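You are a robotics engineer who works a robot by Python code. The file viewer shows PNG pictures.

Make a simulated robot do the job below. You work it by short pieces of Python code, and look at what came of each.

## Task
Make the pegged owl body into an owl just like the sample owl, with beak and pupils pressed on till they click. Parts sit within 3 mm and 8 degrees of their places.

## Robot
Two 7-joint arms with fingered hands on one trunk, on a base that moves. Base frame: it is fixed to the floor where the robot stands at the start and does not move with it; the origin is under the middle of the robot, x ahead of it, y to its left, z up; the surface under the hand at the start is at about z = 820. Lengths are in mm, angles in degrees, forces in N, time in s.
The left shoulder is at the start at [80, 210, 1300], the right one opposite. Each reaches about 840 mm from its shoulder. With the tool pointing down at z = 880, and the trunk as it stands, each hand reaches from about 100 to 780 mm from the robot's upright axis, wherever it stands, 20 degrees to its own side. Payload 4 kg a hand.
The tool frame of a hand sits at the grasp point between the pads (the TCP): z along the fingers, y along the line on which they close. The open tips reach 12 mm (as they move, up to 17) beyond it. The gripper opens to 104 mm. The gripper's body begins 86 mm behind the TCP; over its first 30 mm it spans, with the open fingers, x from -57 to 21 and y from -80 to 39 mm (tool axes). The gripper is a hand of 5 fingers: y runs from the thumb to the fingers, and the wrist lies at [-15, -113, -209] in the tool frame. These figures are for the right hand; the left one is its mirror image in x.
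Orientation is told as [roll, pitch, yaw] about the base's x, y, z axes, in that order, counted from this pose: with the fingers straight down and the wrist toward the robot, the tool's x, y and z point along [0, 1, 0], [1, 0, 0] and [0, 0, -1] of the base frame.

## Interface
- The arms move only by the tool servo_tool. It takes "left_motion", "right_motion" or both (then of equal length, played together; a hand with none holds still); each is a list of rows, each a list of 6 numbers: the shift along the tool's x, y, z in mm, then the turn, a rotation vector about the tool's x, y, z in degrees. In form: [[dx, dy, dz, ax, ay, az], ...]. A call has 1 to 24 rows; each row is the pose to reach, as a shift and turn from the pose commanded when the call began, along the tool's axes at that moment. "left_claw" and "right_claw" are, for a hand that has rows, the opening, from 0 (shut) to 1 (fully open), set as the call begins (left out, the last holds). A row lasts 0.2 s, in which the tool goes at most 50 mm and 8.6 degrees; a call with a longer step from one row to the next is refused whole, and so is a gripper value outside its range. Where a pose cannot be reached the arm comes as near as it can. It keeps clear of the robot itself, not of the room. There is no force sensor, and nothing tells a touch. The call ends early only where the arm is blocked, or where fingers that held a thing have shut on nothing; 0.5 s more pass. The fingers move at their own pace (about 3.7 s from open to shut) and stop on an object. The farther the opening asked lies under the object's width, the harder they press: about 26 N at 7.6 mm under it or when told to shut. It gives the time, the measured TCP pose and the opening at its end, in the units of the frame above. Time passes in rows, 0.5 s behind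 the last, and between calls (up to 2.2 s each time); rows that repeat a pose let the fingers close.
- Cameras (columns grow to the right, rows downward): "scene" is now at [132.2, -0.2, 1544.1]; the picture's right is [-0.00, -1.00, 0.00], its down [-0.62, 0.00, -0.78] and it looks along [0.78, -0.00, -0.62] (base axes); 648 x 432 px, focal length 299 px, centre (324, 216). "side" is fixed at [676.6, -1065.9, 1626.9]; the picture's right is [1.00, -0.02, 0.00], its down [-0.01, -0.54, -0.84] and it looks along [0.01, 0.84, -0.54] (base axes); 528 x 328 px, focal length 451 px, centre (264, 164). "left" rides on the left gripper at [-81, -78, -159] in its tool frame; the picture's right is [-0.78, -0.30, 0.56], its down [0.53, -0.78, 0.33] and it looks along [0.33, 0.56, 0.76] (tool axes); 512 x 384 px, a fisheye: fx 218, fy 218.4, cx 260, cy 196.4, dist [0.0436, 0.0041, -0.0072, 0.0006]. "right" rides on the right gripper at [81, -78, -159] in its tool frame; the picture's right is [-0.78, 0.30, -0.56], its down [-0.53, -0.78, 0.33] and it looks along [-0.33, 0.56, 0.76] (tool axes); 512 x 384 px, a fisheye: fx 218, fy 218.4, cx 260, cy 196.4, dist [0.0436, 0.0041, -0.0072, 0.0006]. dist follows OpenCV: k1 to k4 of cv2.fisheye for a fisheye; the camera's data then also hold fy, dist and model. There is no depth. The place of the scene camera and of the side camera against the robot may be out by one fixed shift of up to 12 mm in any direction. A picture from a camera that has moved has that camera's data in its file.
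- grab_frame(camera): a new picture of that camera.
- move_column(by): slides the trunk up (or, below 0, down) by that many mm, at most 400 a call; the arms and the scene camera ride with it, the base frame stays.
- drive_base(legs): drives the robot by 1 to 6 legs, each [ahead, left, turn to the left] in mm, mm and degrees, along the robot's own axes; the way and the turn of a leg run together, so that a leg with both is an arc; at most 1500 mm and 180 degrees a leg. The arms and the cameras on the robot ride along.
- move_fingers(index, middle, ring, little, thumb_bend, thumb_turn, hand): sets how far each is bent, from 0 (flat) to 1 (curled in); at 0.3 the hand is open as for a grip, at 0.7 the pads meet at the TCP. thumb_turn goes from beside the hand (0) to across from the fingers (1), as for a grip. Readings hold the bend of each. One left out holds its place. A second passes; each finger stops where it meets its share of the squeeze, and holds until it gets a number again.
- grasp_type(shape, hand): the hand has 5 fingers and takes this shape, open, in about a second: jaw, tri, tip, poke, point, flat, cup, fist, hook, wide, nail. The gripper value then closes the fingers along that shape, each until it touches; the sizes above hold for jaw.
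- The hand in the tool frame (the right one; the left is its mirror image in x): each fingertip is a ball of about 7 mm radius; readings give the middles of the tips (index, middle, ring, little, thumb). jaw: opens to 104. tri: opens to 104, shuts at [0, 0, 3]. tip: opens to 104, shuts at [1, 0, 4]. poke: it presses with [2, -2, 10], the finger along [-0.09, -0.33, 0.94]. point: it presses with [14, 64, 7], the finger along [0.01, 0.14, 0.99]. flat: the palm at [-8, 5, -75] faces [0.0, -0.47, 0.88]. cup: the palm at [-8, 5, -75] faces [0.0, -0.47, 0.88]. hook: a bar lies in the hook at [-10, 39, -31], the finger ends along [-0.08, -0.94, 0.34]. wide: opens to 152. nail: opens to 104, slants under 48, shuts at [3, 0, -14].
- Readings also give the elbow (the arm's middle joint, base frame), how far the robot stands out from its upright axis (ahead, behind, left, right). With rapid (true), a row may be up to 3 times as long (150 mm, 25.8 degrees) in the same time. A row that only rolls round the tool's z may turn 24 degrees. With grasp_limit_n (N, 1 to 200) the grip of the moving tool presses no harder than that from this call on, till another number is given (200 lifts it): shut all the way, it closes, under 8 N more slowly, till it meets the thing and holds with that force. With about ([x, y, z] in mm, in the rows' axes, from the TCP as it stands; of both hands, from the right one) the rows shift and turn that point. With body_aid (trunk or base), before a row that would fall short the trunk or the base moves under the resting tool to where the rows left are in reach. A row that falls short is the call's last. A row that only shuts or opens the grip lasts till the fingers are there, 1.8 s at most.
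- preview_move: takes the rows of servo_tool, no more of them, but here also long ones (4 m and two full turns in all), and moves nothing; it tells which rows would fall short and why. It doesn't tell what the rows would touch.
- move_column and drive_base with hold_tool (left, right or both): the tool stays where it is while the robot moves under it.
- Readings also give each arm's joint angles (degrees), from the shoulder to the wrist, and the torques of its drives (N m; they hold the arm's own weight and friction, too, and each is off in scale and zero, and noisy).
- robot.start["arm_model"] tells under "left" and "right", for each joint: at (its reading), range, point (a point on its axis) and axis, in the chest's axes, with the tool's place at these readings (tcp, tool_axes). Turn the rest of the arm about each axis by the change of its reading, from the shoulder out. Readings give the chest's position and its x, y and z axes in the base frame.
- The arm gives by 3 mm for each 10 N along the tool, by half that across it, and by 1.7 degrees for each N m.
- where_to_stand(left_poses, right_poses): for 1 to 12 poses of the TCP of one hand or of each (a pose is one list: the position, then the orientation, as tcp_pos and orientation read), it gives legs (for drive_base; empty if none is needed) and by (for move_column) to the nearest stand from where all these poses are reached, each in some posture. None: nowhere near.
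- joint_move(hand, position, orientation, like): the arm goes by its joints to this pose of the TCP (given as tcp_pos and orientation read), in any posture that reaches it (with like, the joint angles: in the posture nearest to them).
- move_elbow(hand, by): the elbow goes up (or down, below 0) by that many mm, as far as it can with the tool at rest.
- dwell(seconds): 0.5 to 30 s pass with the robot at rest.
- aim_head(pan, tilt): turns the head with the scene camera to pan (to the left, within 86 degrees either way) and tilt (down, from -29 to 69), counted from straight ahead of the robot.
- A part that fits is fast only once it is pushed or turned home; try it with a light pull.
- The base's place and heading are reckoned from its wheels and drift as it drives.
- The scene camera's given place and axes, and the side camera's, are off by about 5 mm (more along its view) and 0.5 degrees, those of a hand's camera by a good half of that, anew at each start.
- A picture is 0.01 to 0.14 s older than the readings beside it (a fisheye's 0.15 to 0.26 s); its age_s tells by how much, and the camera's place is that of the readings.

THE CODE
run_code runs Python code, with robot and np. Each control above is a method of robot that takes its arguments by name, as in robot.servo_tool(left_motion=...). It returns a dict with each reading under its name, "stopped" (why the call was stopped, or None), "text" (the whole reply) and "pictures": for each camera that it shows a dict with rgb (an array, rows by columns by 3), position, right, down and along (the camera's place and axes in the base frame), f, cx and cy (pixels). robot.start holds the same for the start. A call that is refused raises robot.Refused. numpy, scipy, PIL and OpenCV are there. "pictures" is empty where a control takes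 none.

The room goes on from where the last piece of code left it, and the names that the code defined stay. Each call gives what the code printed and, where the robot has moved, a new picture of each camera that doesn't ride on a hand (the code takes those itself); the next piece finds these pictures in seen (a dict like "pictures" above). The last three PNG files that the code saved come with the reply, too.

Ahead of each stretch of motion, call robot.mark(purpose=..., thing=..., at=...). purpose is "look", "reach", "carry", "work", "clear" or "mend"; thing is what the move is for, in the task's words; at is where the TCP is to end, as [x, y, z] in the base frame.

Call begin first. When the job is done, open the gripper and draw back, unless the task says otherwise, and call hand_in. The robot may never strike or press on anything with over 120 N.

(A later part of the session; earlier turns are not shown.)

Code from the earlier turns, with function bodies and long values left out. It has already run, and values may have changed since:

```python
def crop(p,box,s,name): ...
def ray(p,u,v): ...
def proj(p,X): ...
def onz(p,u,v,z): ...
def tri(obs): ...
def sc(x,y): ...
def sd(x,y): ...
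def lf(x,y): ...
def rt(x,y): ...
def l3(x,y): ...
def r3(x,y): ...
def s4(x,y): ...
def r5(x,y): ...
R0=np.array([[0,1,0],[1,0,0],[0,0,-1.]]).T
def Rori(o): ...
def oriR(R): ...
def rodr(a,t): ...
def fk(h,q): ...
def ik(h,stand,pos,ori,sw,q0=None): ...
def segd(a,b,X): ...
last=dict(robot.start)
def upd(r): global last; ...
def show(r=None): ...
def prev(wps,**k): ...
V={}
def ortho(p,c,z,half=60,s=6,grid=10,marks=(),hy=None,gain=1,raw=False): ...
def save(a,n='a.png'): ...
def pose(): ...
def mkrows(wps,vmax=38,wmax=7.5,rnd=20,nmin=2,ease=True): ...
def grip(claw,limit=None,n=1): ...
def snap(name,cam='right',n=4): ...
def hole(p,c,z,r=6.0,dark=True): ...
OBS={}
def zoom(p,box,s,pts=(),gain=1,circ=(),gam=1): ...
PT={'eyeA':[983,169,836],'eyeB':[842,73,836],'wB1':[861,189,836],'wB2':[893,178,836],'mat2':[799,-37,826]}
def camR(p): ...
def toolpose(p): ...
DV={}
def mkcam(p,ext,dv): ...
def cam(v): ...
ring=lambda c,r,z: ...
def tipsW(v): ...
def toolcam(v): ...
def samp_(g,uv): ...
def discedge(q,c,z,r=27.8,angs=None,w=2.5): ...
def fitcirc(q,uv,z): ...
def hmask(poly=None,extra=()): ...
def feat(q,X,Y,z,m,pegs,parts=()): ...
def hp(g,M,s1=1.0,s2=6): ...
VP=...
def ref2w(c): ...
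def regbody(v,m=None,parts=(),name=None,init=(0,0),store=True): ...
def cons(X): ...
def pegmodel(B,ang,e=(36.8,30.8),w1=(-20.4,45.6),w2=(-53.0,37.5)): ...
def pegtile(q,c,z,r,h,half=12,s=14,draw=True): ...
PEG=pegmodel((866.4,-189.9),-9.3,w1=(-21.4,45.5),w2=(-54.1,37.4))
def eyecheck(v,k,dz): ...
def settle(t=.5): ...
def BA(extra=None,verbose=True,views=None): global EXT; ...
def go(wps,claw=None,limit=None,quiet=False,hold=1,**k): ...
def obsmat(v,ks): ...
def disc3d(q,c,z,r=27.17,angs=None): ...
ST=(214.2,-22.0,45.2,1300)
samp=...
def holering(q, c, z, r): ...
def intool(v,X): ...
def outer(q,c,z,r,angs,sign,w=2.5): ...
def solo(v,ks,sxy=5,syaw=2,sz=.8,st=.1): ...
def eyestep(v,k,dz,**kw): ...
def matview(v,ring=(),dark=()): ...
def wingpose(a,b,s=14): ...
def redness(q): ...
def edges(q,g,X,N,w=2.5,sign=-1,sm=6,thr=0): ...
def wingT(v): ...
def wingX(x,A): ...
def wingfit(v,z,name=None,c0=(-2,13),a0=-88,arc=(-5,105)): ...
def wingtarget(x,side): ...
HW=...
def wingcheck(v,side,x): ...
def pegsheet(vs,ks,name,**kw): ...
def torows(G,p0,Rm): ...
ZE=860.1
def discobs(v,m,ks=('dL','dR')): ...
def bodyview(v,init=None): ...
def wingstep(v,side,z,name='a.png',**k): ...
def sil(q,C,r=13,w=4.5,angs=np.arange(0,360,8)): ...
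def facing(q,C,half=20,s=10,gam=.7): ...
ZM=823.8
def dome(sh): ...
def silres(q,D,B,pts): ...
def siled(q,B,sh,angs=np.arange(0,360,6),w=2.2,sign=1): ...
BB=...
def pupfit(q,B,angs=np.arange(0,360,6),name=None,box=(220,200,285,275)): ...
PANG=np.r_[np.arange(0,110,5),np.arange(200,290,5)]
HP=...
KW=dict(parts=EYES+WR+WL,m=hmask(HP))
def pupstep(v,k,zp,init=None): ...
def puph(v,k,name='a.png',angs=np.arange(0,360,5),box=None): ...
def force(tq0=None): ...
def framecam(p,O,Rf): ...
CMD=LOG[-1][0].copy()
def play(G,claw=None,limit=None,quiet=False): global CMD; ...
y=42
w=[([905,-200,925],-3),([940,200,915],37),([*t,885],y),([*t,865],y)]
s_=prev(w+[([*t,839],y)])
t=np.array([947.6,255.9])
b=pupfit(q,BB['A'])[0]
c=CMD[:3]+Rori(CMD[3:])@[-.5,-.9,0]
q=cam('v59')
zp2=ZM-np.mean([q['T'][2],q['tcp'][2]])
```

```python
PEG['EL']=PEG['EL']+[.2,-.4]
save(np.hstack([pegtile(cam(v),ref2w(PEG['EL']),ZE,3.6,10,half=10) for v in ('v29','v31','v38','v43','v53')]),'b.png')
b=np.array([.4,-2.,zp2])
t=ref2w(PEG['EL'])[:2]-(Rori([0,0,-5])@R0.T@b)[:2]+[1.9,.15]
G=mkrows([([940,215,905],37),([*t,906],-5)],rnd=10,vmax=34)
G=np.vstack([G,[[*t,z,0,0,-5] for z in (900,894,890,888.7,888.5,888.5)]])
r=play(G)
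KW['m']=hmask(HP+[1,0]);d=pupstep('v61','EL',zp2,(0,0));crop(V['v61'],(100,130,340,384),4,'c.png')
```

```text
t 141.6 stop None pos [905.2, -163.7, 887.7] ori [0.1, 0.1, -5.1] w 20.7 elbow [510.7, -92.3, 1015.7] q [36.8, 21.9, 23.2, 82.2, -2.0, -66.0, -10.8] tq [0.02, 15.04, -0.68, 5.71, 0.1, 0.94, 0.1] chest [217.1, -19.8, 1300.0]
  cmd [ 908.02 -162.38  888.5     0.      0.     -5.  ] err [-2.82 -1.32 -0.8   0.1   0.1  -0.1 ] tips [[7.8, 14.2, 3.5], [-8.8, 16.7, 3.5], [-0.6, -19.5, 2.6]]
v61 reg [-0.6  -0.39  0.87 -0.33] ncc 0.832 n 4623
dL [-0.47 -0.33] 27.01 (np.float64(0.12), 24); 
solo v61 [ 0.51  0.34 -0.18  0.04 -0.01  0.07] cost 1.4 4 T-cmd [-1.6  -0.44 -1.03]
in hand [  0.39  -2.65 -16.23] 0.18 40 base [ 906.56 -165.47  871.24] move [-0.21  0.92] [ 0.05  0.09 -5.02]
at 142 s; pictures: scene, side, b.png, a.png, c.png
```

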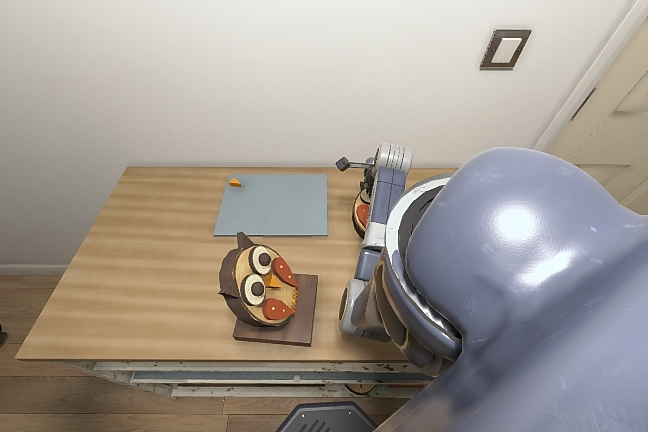

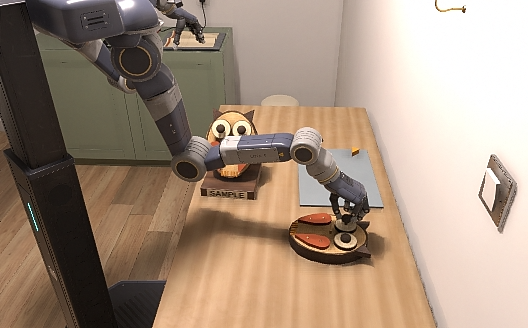

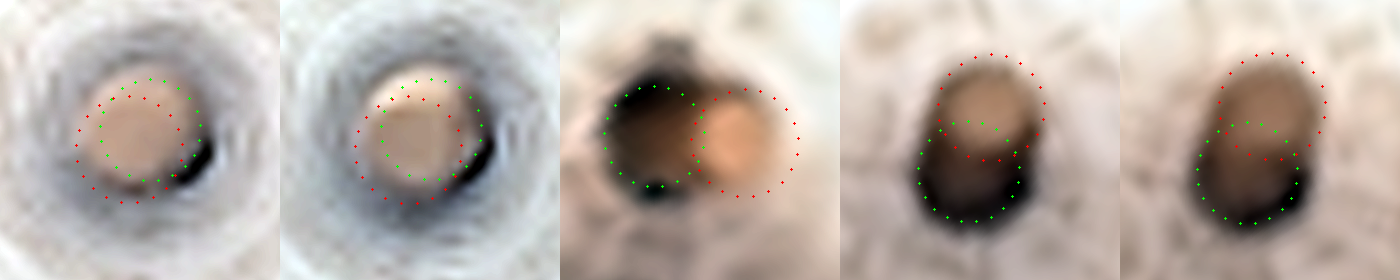

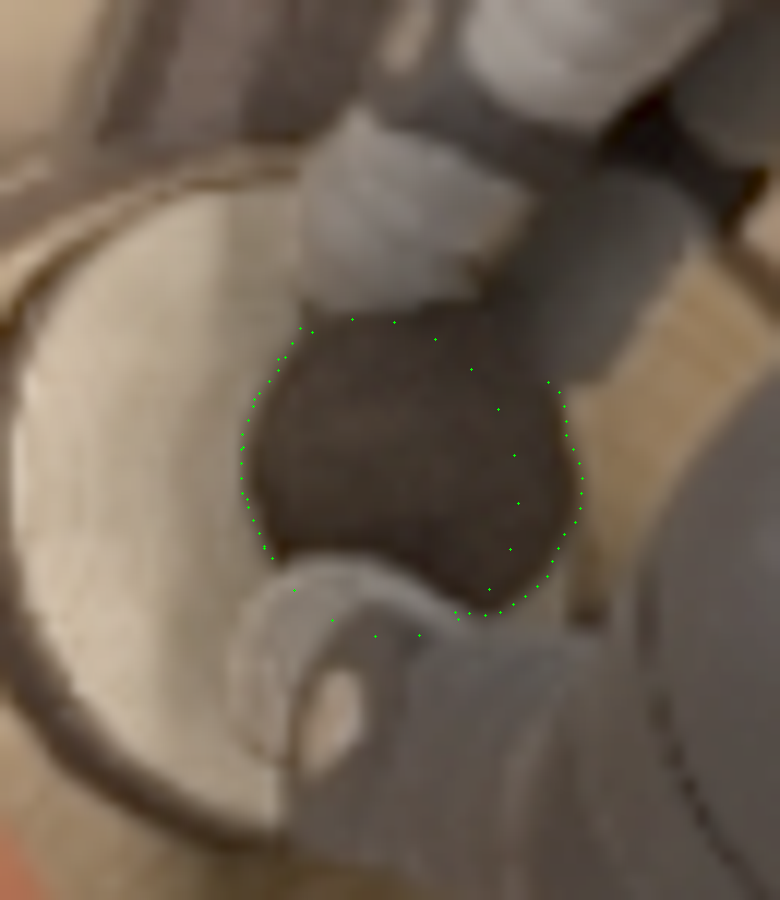

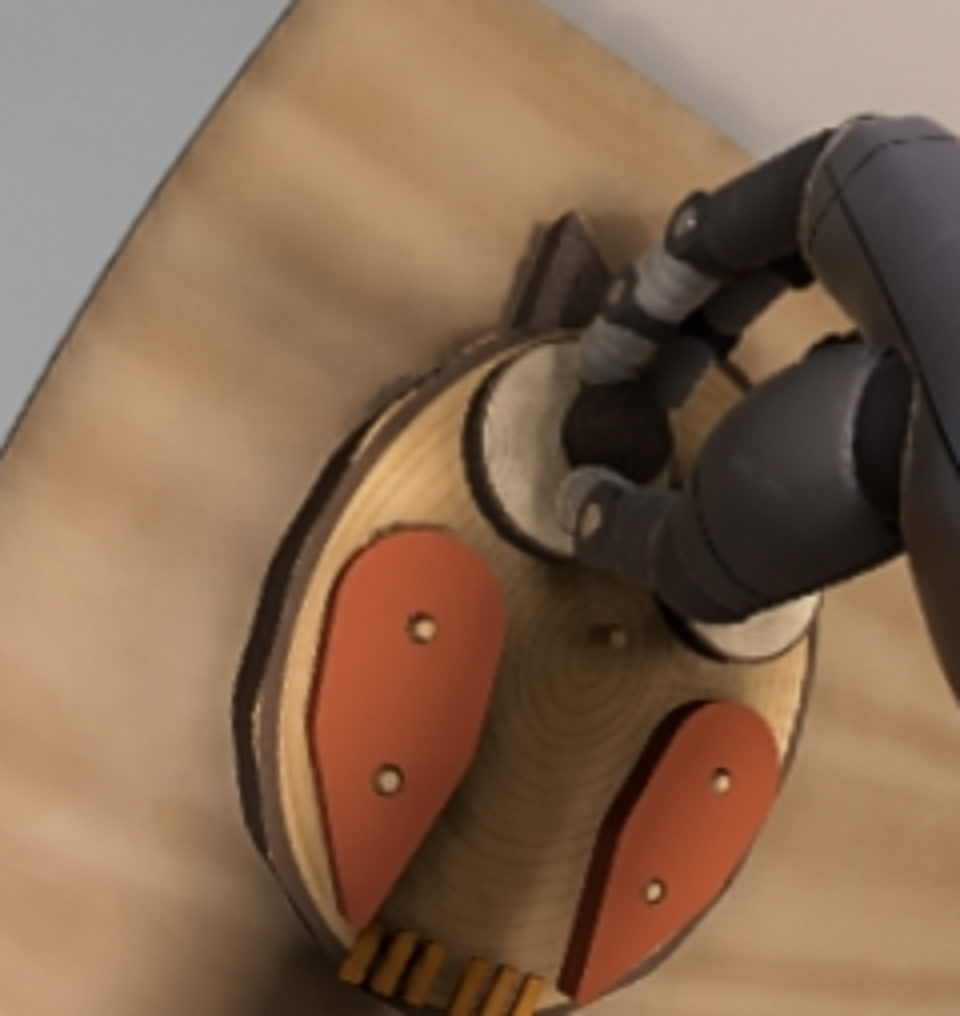

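```python
c=CMD[:3]+[-.1,.55,0];tq0=np.array(last['right_joint torques'])
r=play([np.r_[c+[0,0,-h],0,0,-5] for h in [1.2,3,4.5,5.7,6.5,6.5]]);print(force(tq0))
d=pupstep('v62','EL',zp2)
```

```text
t 143.3 stop None pos [904.2, -162.1, 883.5] ori [0.0, 0.0, -5.0] w 20.3 elbow [509.5, -89.5, 1016.2] q [36.6, 21.5, 23.1, 81.6, -2.0, -64.9, -10.6] tq [0.75, 11.51, -0.32, 4.94, -0.06, 0.52, 0.04] chest [216.7, -19.6, 1300.0]
  cmd [ 907.92 -161.83  882.      0.      0.     -5.  ] err [-3.72 -0.27  1.5   0.    0.    0.  ] tips [[8.8, 13.7, 3.5], [-8.8, 16.7, 3.5], [-1.1, -18.5, 2.2]]
[-1.34 -0.68 -2.43]
v62 reg [ 0.96 -0.39  0.99  0.03] ncc 0.816 n 4602

solo v62 [-0.58  0.74 -0.12  0.02 -0.01  0.01] cost 0.9 3 T-cmd [-1.39  1.33  0.64]
in hand [  1.13  -3.59 -16.23] 0.14 40 base [ 907.37 -164.15  866.41] move [-1.02 -0.4 ] [ 0.07 -0.09 -5.03]
at 143 s; pictures: scene, side, a.png
```

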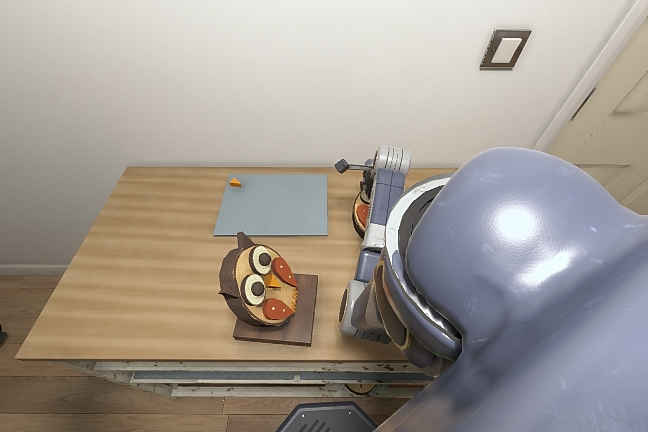

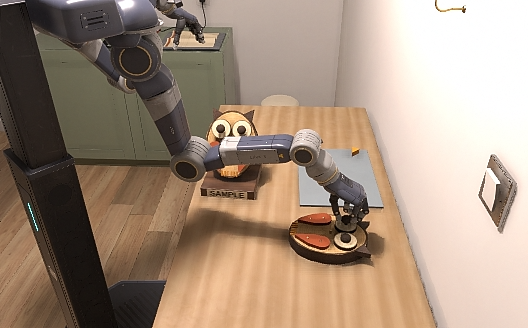

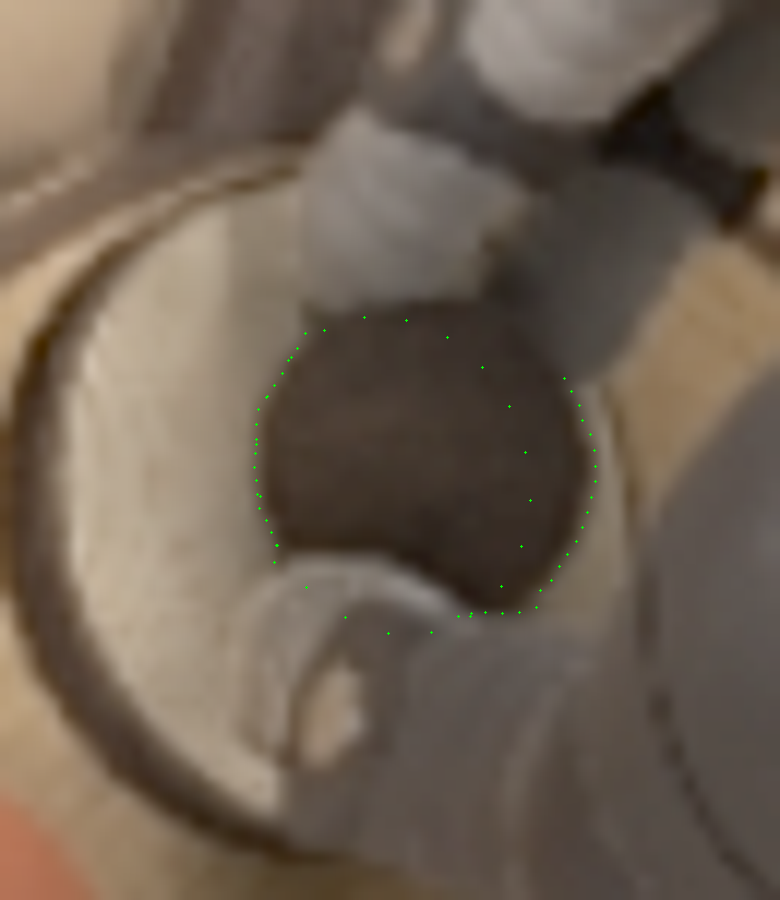

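```python
c=CMD[:3].copy()
r=play([np.r_[c+d_,0,0,-5] for d_ in [[-.15,-.6,.5],[-.3,-1.1,.3],[-.3,-1.1,0],[-.3,-1.1,0]]]);print(force(tq0))
d=pupstep('v63','EL',zp2)
```

```text
t 144.2 stop None pos [904.2, -162.4, 883.4] ori [0.0, 0.0, -5.0] w 20.1 elbow [509.5, -89.5, 1016.2] q [36.6, 21.5, 23.1, 81.6, -1.9, -64.8, -10.6] tq [0.82, 11.73, -0.24, 4.65, -0.15, 0.55, 0.03] chest [216.4, -19.6, 1299.0]
  cmd [ 907.62 -162.93  882.      0.      0.     -5.  ] err [-3.42  0.53  1.4   0.    0.    0.  ] tips [[8.8, 13.7, 3.5], [-8.8, 16.7, 3.5], [-1.1, -18.5, 2.2]]
[-0.76 -0.98 -3.23]
v63 reg [0.14 0.04 0.97 0.48] ncc 0.804 n 4567

solo v63 [-0.82  0.46 -0.11  0.02 -0.01 -0.21] cost 1.1 3 T-cmd [-1.38  1.84  0.57]
in hand [  1.28  -3.53 -16.23] 0.15 39 base [ 907.23 -164.71  866.34] move [-0.88  0.15] [ 0.06 -0.11 -5.23]
at 144 s; pictures: scene, side, a.png
```

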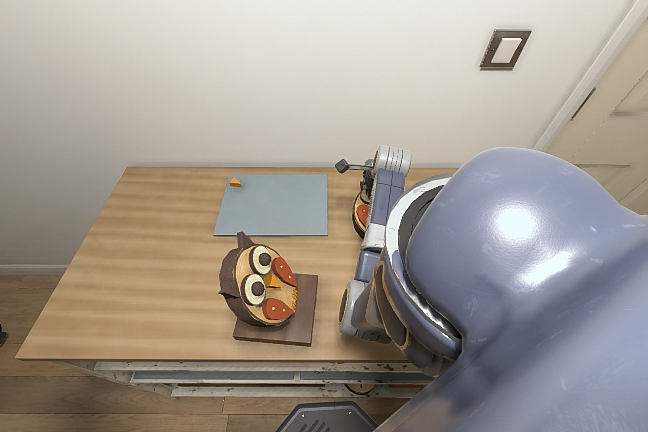

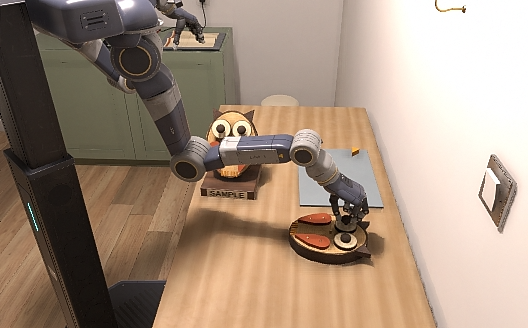

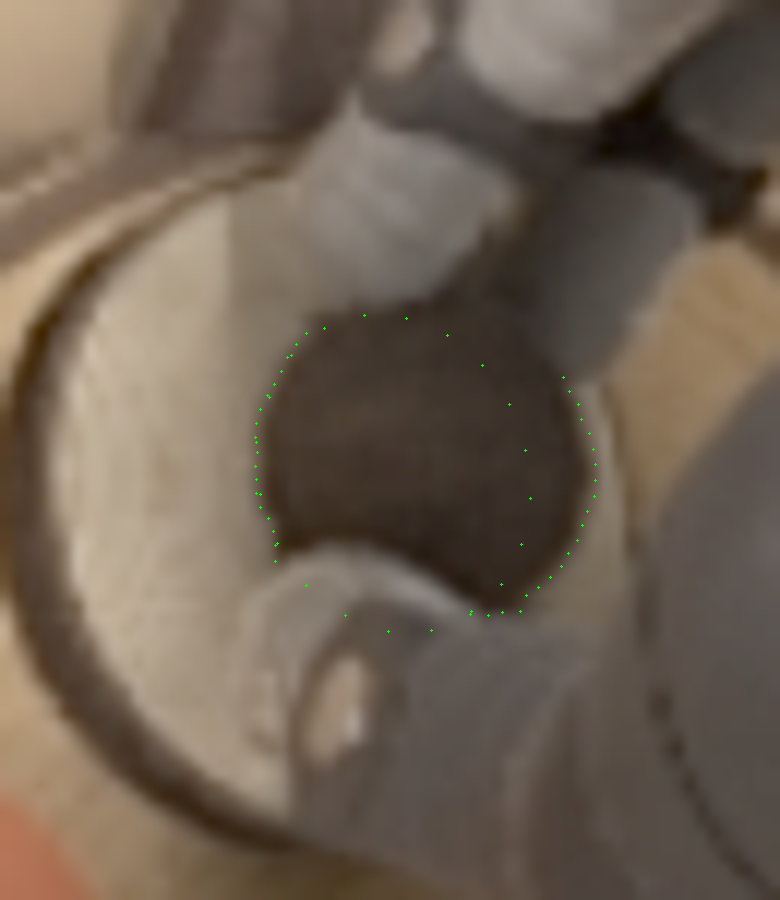

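```python
ZT=860.6
def pegdot(q,c,z=ZT):
    c=np.array(c[:2],float)
    for it in range(4):
        a,X,Y=ortho(q,c,z,half=6,s=6,raw=True);g=a.astype(float)@[0,.6,.4];D=np.hypot(X-c[0],Y-c[1]);bg=np.median(g[(D>4.2)&(D<6)]);mx=g[D<3.5].max()
        w=np.clip((g-bg)/(mx-bg)-.3,0,.4)*(D<3.5);c=np.array([(w*X).sum(),(w*Y).sum()])/w.sum()
    return c
WK=['L1','L2','R1','R2']
for k in WK:
    cs=np.array([pegdot(cam(v),ref2w(PEG[k])) for v in ('v43','v44','v45','v53','v54')]);PT['t'+k]=np.r_[cs.mean(0),ZT];print(k,cs.mean(0)-ref2w(PEG[k])[:2],cs.std(0))
BK=list(VP)+['dL','dR']+['t'+k for k in WK]
def dotobs(v,m):
    q=cam(v)
    for k in WK:
        u=proj(q,PT['t'+k]).round().astype(int)
        if 6<u[0]<505 and 6<u[1]<377 and m[u[1]-5:u[1]+6,u[0]-5:u[0]+6].all():
            c=pegdot(q,PT['t'+k]);OBS[(v,'t'+k)]=proj(q,[*c,ZT]);print(k,c-PT['t'+k][:2],end='; ')
    print()
def bodyview(v,init=None):
    snap(v);DV[v]=np.r_[DV[list(DV)[-1]][:2] if init is None else init,0,0,0,0];regbody(v,**KW);discobs(v,KW['m']);dotobs(v,KW['m']);return solo(v,BK,syaw=.6)
for v in ('v61','v62','v63'):
    dotobs(v,KW['m']);m=hmask(HP+[5,0]);discobs(v,m,['dL']);q=solo(v,BK,syaw=.6)
    b=pupfit(toolcam(v),[0.5,-3,zp2],PANG)[0];Wc=q['T']+q['R']@R0.T@b;print(v,q['T'],b,Wc,'move',(ref2w(PEG['EL'])-Wc)[:2])
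s=snap('sd63','side',n=10);save(zoom(s,(320,195,375,255),16,gam=.7),'b.png')
```

```text
L1 [-0.14 -0.04] [0.08 0.1 ]
L2 [-0.32  0.03] [0.06 0.03]
R1 [-0.44  0.27] [0.33 0.36]
R2 [-0.45  0.28] [0.16 0.28]
L1 [ 0.48 -0.11]; L2 [0.56 0.22]; R1 [-0.51  0.18]; R2 [-0.15  0.53]; 
dL [-0.07  0.04] 27.02 (np.float64(0.14), 27); 
solo v61 [ 0.22  0.83  0.2   0.08 -0.09  0.46] cost 14.7 8 T-cmd [-1.89  0.05 -0.64]
v61 [ 906.14 -162.33  887.86] [  0.37  -2.67 -16.23] [ 906.29 -164.99  871.63] move [0.06 0.44]
L1 [0.37 0.15]; L2 [0.58 0.38]; R1 [-0.52  0.27]; R2 [-0.3   0.82]; 
dL [0.17 0.06] 27.01 (np.float64(0.11), 23); 
solo v62 [-0.85  0.97 -0.02  0.07 -0.06  0.4 ] cost 21.2 8 T-cmd [-1.66  1.56  0.74]
v62 [ 906.26 -160.27  882.74] [  1.12  -3.61 -16.23] [ 907.12 -163.92  866.5 ] move [-0.78 -0.63]
L1 [0.63 0.16]; L2 [0.7  0.63]; R1 [-0.7   0.55]; R2 [-0.72  1.25]; 
dL [0.04 0.15] 26.92 (np.float64(0.13), 24); 
solo v63 [-1.16  0.78  0.06  0.08 -0.09  0.38] cost 52.6 8 T-cmd [-1.71  2.16  0.74]
v63 [ 905.91 -160.76  882.74] [  1.28  -3.53 -16.23] [ 906.96 -164.36  866.51] move [-0.61 -0.2 ]
at 144 s; pictures: b.png
```

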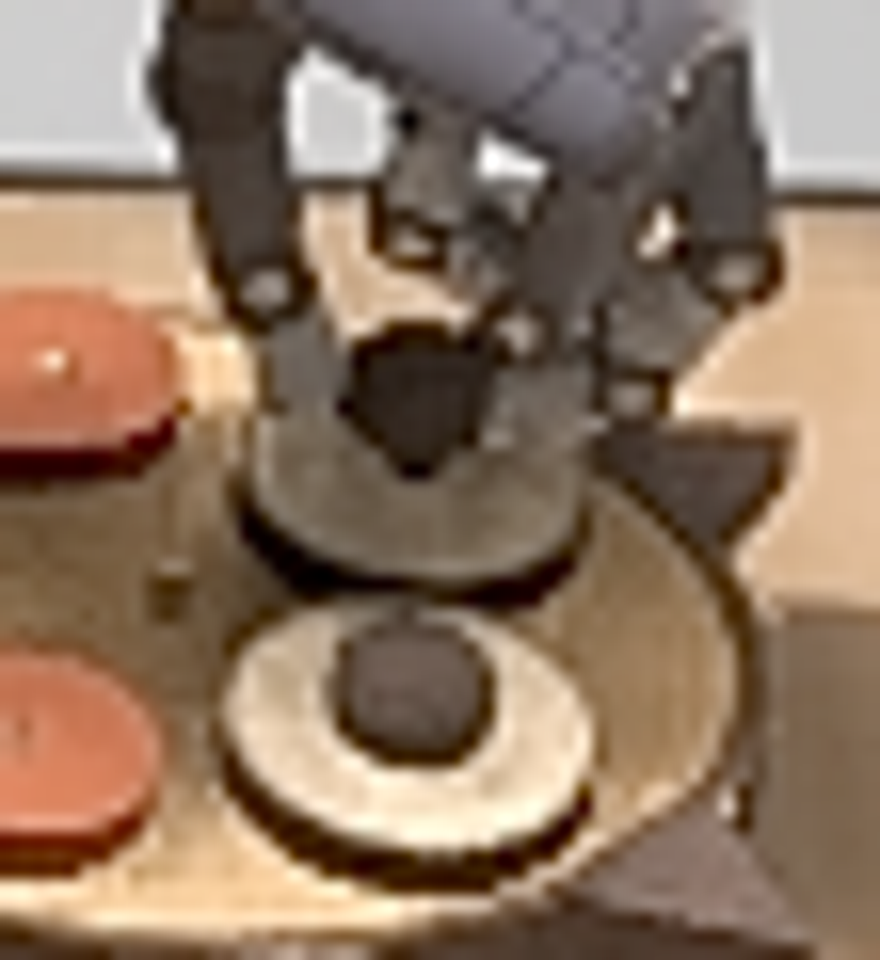

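```python
c=CMD[:3]+[-.3,-.3,0]
r=play([np.r_[c+[0,0,-h],0,0,-5] for h in [.3,1.5,2.5,3,3]]);print(force(tq0))
d=pupstep('v64','EL',zp2)
s=snap('sd64','side',n=10);save(np.hstack([zoom(V[k],(325,200,370,255),16,gam=.7) for k in ('sd63','sd64')]),'b.png')
```

```text
t 145.7 stop None pos [906.0, -163.5, 879.3] ori [0.0, 0.1, -5.0] w 19.1 elbow [509.7, -93.0, 1014.1] q [36.7, 21.3, 23.2, 81.3, -1.8, -64.4, -10.8] tq [0.07, 12.01, -0.67, 5.16, 0.29, 0.29, 0.07] chest [216.8, -19.5, 1300.1]
  cmd [ 907.32 -163.23  879.      0.      0.     -5.  ] err [-1.32 -0.27  0.3   0.    0.1   0.  ] tips [[8.9, 14.8, 4.3], [-8.8, 16.7, 3.5], [-1.1, -18.5, 2.2]]
[-2.73  0.89 -0.96]
v64 reg [-1.9   0.15  0.55  0.69] ncc 0.819 n 4452

L1 [-1.35  0.36]; L2 [-1.18  0.57]; R1 [-2.27  0.79]; R2 [-2.13  1.14]; 
solo v64 [0.33 0.94 0.23 0.01 0.01 0.37] cost 45.3 7 T-cmd [-1.23  0.84 -0.25]
in hand [  1.35  -3.22 -16.23] 0.16 40 base [ 907.18 -165.72  862.52] move [-0.83  1.17] [-0.05 -0.01 -4.75]
at 146 s; pictures: scene, side, a.png, b.png
```

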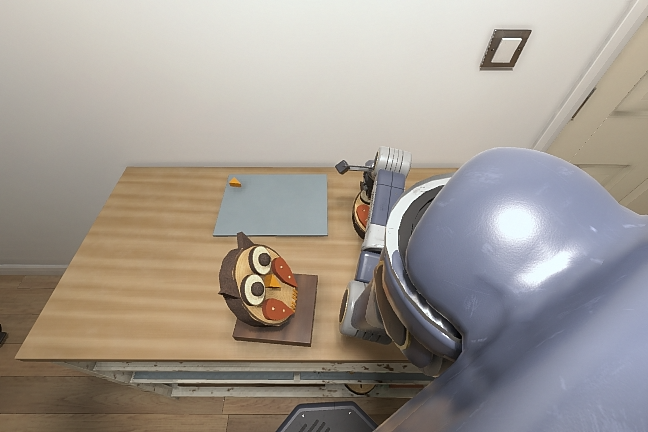

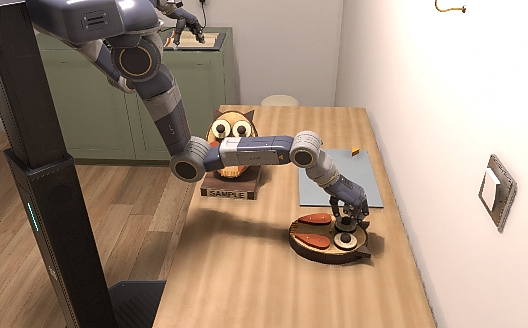

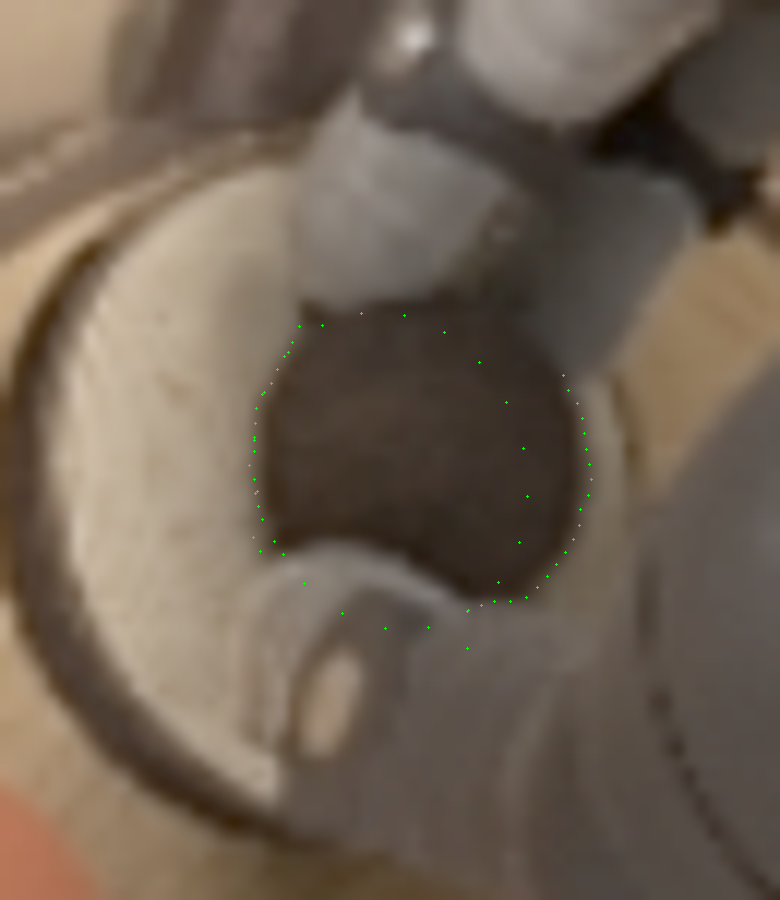

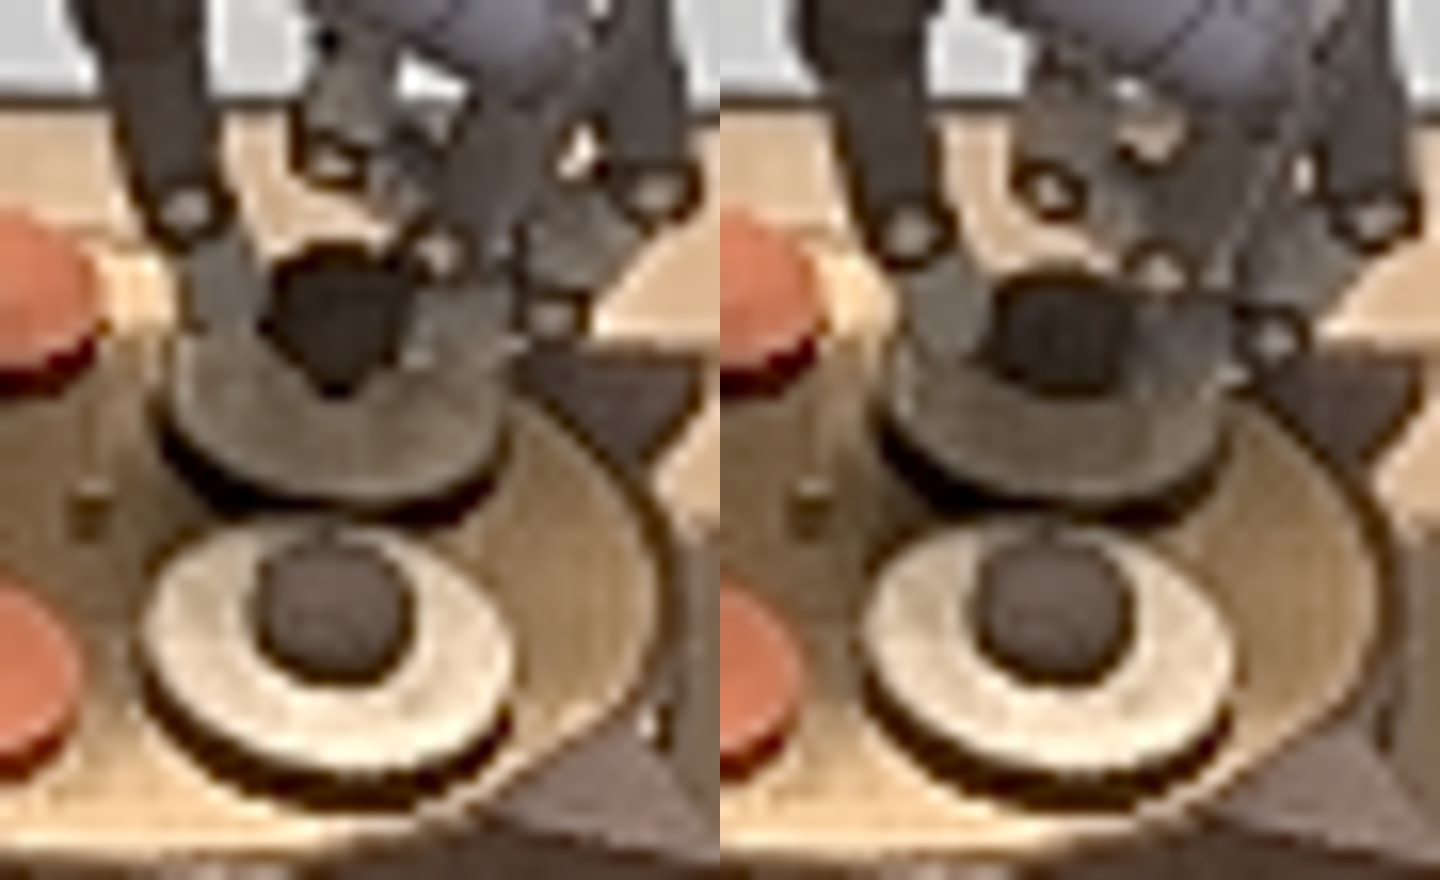

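```python
c=CMD[:3]+[.3,0,0]
r=play([np.r_[c+[0,0,-h],0,0,-5] for h in [1.2,2.2]],quiet=True)
robot.mark(purpose='work',thing='pupil',at=[906,-165,888])
r=grip(.34,limit=30)
KW['m']=hmask(HW);bodyview('v65');puph('v65','EL','a.png',np.arange(0,300,5));puph('v65','EL',None,np.arange(200,360,4))
c=ref2w(PEG['EL'])[:2]+[2.2,.4]
r=play([[*(CMD[:2]+c)/2,886,0,0,-5],[*c,897,0,0,-5]],quiet=True)
r=grip(0,limit=30);tq0=np.array(r['right_joint torques'])
KW['m']=hmask(HP+[4,0]);bodyview('v66');puph('v66','EL','b.png',np.arange(200,360,4))
```

```text
t 148.1 stop None pos [906.4, -163.9, 875.3] ori [0.0, 0.1, -5.0] w 34.6 elbow [507.8, -92.4, 1015.6] q [36.8, 21.2, 23.3, 80.9, -1.7, -64.0, -10.9] tq [0.47, 14.54, -0.58, 5.88, 0.19, 0.96, 0.07] chest [216.6, -19.4, 1300.1]
  cmd [ 907.62 -163.23  876.8     0.      0.     -5.  ] err [-1.22 -0.67 -1.5   0.    0.1   0.  ] tips [[8.6, 24.9, 4.1], [-8.6, 24.7, 3.6], [-0.1, -25.8, 2.5]]
v65 reg [1.5  0.62 0.63 1.2 ] ncc 0.807 n 4240

L1 [1.67 1.09]; L2 [1.97 1.19]; R1 [1.4  1.05]; R2 [1.37 1.85]; 
solo v65 [-1.4  -0.03 -0.13  0.05  0.1   0.06] cost 61.9 7 T-cmd [-2.07  0.26 -0.79]
v65 EL offset [ 0.23 -0.83] slope [ 0.42 -0.53] gap over eye 2.16 across 0.34 0.28 60
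v65 EL offset [ 0.75 -0.96] slope [ 0.43 -0.54] gap over eye 2.78 across 0.01 0.18 40
t 150.6 stop None pos [904.9, -165.1, 895.3] ori [0.0, 0.1, -5.0] w 0.0 elbow [517.5, -91.3, 1015.1] q [36.9, 22.5, 23.2, 83.1, -2.1, -67.4, -11.0] tq [0.46, 14.35, -0.61, 5.75, 0.25, 0.99, 0.07] chest [216.6, -19.4, 1300.1]
  cmd [ 908.55 -164.15  897.      0.      0.     -5.  ] err [-3.65 -0.95 -1.7   0.    0.1   0.  ] tips [[9.0, 3.1, 3.9], [-9.7, 3.3, 3.7], [-0.4, -6.6, 2.7]]
v66 reg [-2.13 -1.04  1.1   0.49] ncc 0.803 n 4779
dL [-1.77 -1.16] 27.35 (np.float64(0.14), 29); 
L1 [-1.82 -0.85]; L2 [-1.57 -0.66]; R1 [-2.75 -0.75]; R2 [-2.39 -0.66]; 
solo v66 [ 0.47  0.99 -0.35  0.05 -0.    0.29] cost 30.6 8 T-cmd [-1.86  0.98 -1.57]
v66 EL offset [ 0.62 -0.93] slope [ 0.38 -0.48] gap over eye 2.82 across 0.09 0.14 40
at 151 s; pictures: scene, side, a.png, b.png
```

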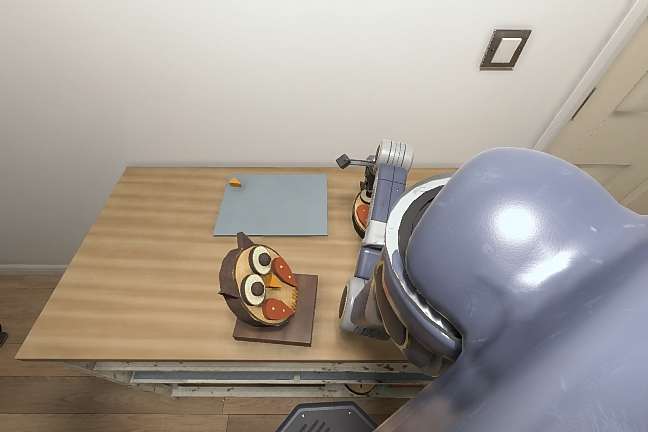

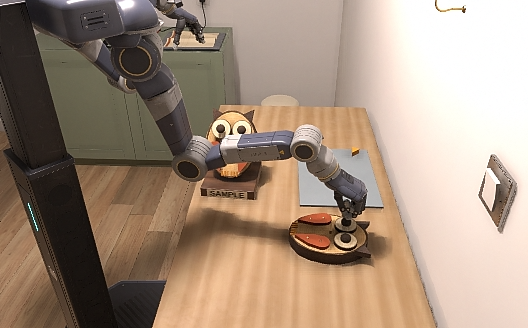

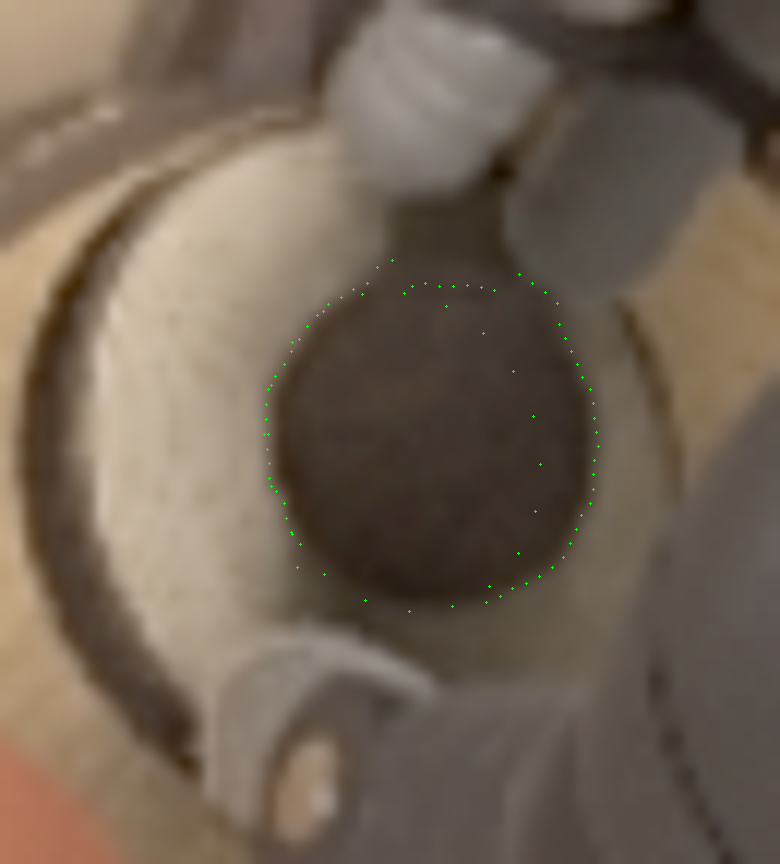

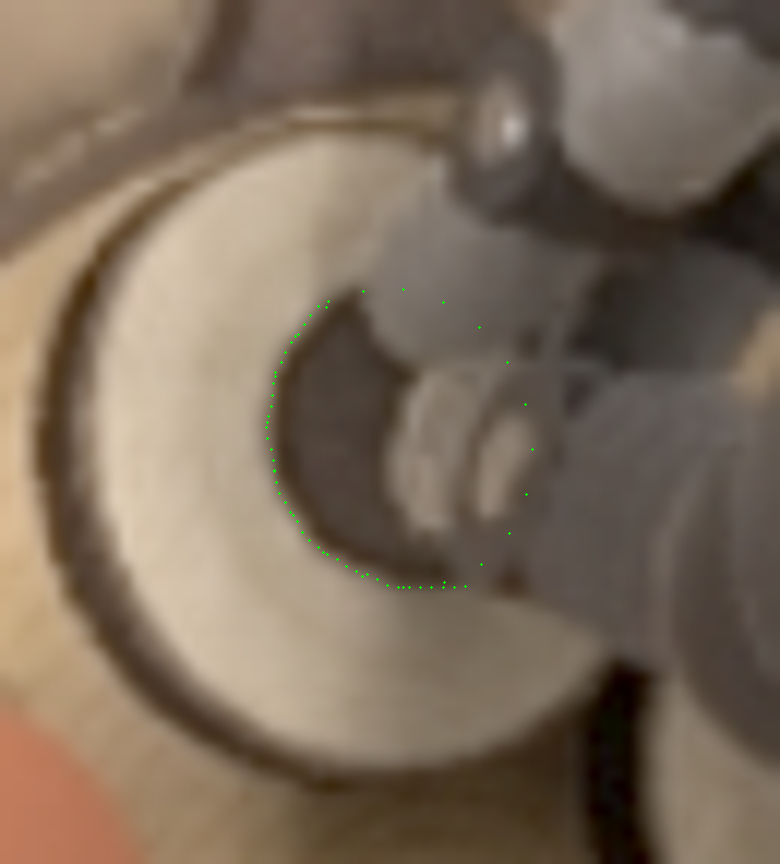

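```python
c=CMD[:2]+[.3,-.3]
def pressrows(c,zc,depths,yaw,k=(-.275,-.02)): return [[c[0]+k[0]*max(h,0),c[1]+k[1]*max(h,0),zc-h,0,0,yaw] for h in depths]
r=play(pressrows(c,891,[-3,0,3,7,11,15,19,23,26,28,28,28],-5));print('force',force(tq0))
bodyview('v67',(0,0));puph('v67','EL','a.png',np.arange(230,365,4))
r=play(pressrows(c,891,[19,9,0,-6],-5),quiet=True)
r=grip(.31)
bodyview('v68',(0,0));puph('v68','EL','b.png',np.arange(200,360,4));puph('v68','EL',None)
```

```text
t 153.3 stop None pos [902.2, -162.5, 888.0] ori [-0.3, -1.6, -5.2] w 0.0 elbow [505.5, -92.6, 1011.2] q [36.6, 20.7, 23.2, 82.2, -1.5, -63.4, -10.7] tq [0.95, -7.55, 1.0, -6.94, -1.23, -2.59, -0.17] chest [208.7, -19.6, 1300.6]
  cmd [ 901.15 -165.01  863.      0.      0.     -5.  ] err [ 1.05  2.51 25.   -0.3  -1.6  -0.2 ] tips [[9.2, 2.5, 4.2], [-9.2, -1.0, 2.2], [0.1, -0.1, 1.2]]
force [  0.13  -1.37 -34.33]
v67 reg [ 1.95 -0.56  0.98 -0.29] ncc 0.842 n 4609
dL [ 2.15 -0.5 ] 27.01 (np.float64(0.14), 23); 
L1 [ 2.44 -0.58]; L2 [ 2.51 -0.33]; R1 [ 1.8  -0.52]; R2 [ 1.63 -0.03]; 
solo v67 [-2.28  0.77 -0.01  0.06 -0.07  0.36] cost 13.4 8 T-cmd [ 1.06  3.44 24.34]
v67 EL offset [ 0.76 -0.25] slope [ 0.46 -0.52] gap over eye 2.01 across -0.41 0.14 34
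t 156.2 stop None pos [905.6, -163.6, 896.2] ori [-0.1, 0.1, -5.0] w 32.8 elbow [516.5, -88.9, 1018.6] q [36.9, 22.4, 23.1, 83.3, -2.1, -67.6, -10.9] tq [0.42, 14.27, -0.65, 5.71, 0.22, 0.98, 0.07] chest [216.6, -19.8, 1300.8]
  cmd [ 908.85 -164.45  897.      0.      0.     -5.  ] err [-3.25  0.85 -0.8  -0.1   0.1   0.  ] tips [[9.0, 22.7, 4.1], [-9.1, 24.0, 3.6], [-1.5, -24.1, 3.1]]
v68 reg [-0.8  -1.57  1.02 -0.38] ncc 0.835 n 4827
dL [-0.29 -2.06] 27.4 (np.float64(0.12), 30); 
L1 [-0.48 -1.64]; L2 [-0.29 -1.51]; R1 [-1.26 -1.78]; R2 [-1.18 -1.45]; 
solo v68 [ 0.56  1.88 -0.52 -0.02  0.    0.41] cost 6.6 8 T-cmd [-2.57  1.87 -0.36]
v68 EL offset [ 0.87 -0.37] slope [ 0.38 -0.48] gap over eye 2.36 across -0.45 0.21 40
v68 EL offset [ 0.74 -0.09] slope [ 0.38 -0.47] gap over eye 1.89 across -0.52 0.3 72
at 156 s; pictures: scene, side, a.png, b.png
```

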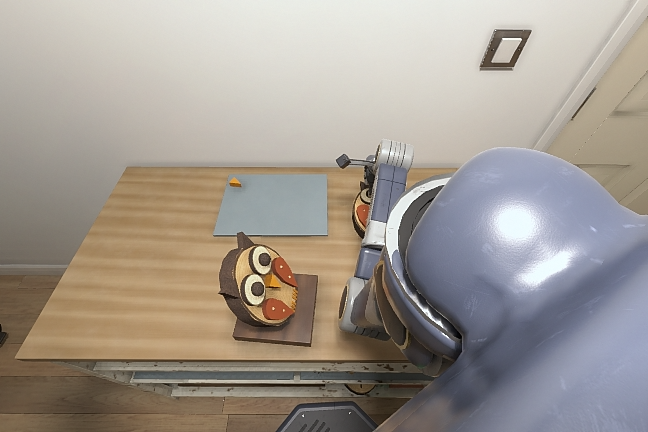

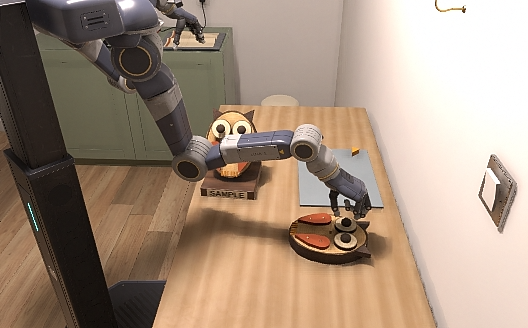

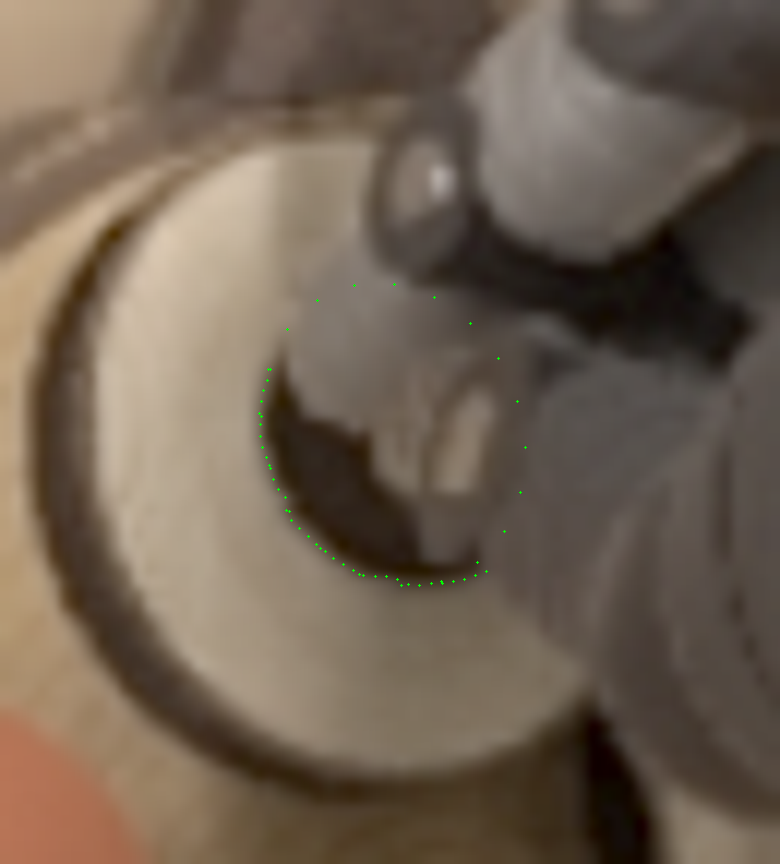

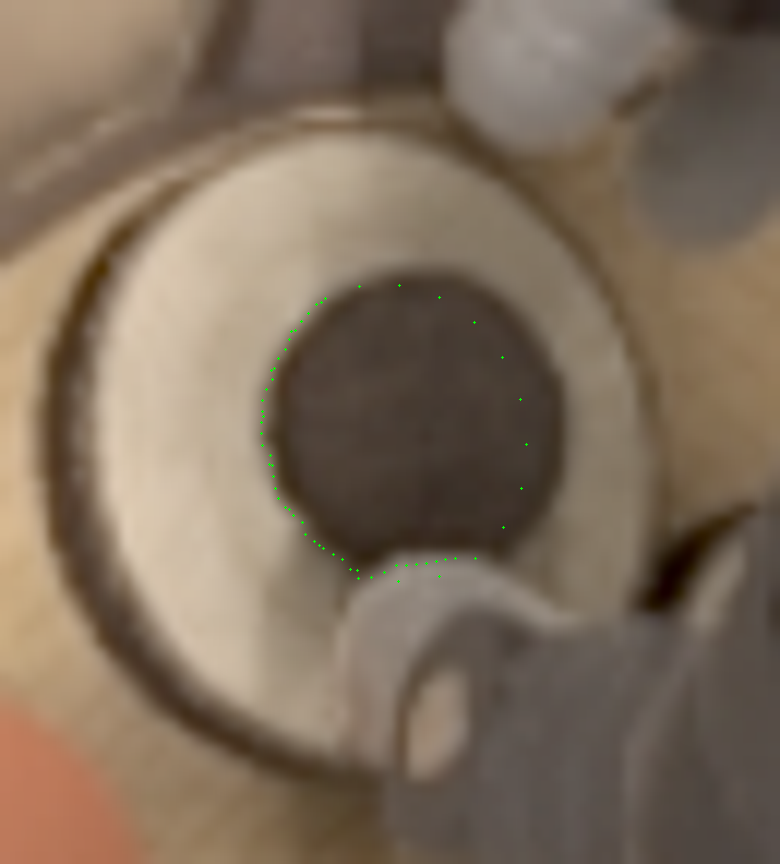

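```python
c=np.array([908.9,-165.1])
r=play([[*c,z,0,0,-5] for z in (890,882,878,876.8)],quiet=True)
r=play([[*c,876.8,0,0,-5]]*7,claw=0,limit=9);tq0=np.array(r['right_joint torques'])
KW['m']=hmask(HP+[2,0]);bodyview('v69',(0,1));puph('v69','EL',None,PANG)
r=play([[*c,z,0,0,-5] for z in (878,880,881.5,882,882)]);print(force(tq0))
bodyview('v70',(0,1));puph('v70','EL',None,np.r_[np.arange(20,100,5),np.arange(220,280,5)])
save(np.hstack([zoom(cam(v),(190,190,300,300),6,gam=.6) for v in ('v69','v70')]),'a.png')
s=snap('sd70','side',n=8);save(np.hstack([zoom(V[k],(325,200,370,255),14,gam=.7) for k in ('sd64','sd70')]),'b.png')
```

```text
t 159.7 stop None pos [907.8, -166.8, 875.5] ori [-0.1, 0.1, -5.0] w 18.0 elbow [510.4, -90.7, 1014.3] q [37.0, 21.5, 23.3, 80.5, -1.6, -63.8, -11.2] tq [0.91, 13.66, -0.27, 5.89, -0.04, 0.75, 0.05] chest [216.8, -19.7, 1300.8]
  cmd [ 908.9 -165.1  876.8    0.     0.    -5. ] err [-1.1 -1.7 -1.3 -0.1  0.1  0. ] tips [[9.2, 13.8, 3.5], [-8.8, 16.1, 3.9], [-0.3, -18.7, 2.7]]
v69 reg [ 0.99  0.04  0.98 -0.  ] ncc 0.839 n 4605

L1 [1.46 0.14]; L2 [1.53 0.3 ]; R1 [0.45 0.13]; R2 [0.74 0.55]; 
solo v69 [-1.29  1.25 -0.31  0.01  0.02  0.43] cost 16.2 7 T-cmd [-1.67  1.73 -0.86]
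v69 EL offset [0.29 0.16] slope [ 0.42 -0.53] gap over eye 1.08 across -0.33 0.21 40
t 161.2 stop None pos [907.2, -165.8, 883.3] ori [-0.1, 0.0, -5.1] w 15.0 elbow [513.4, -90.1, 1015.7] q [37.0, 21.8, 23.3, 81.3, -1.8, -64.8, -11.1] tq [0.21, 13.05, -0.67, 4.57, 0.22, 0.51, 0.07] chest [216.3, -19.8, 1300.9]
  cmd [ 908.9 -165.1  882.     0.     0.    -5. ] err [-1.7 -0.7  1.3 -0.1  0.  -0.1] tips [[8.6, 10.6, 3.7], [-8.5, 14.1, 4.5], [-1.0, -14.5, 1.7]]
[ 1.05  1.43 -3.13]
v70 reg [ 1.66 -0.35  0.27 -0.28] ncc 0.832 n 4689
dL [ 1.52 -0.73] 27.05 (np.float64(0.1), 23); 
L1 [ 2.19 -0.63]; L2 [ 2.48 -0.25]; R1 [0.89 0.03]; R2 [1.58 0.26]; 
solo v70 [-2.04  2.46  1.03  0.03 -0.07  0.55] cost 18.4 8 T-cmd [-1.77  1.62  0.93]
v70 EL offset [1.49 0.25] slope [ 0.41 -0.5 ] gap over eye 2.15 across -1.31 0.37 27
at 161 s; pictures: scene, side, a.png, b.png
```

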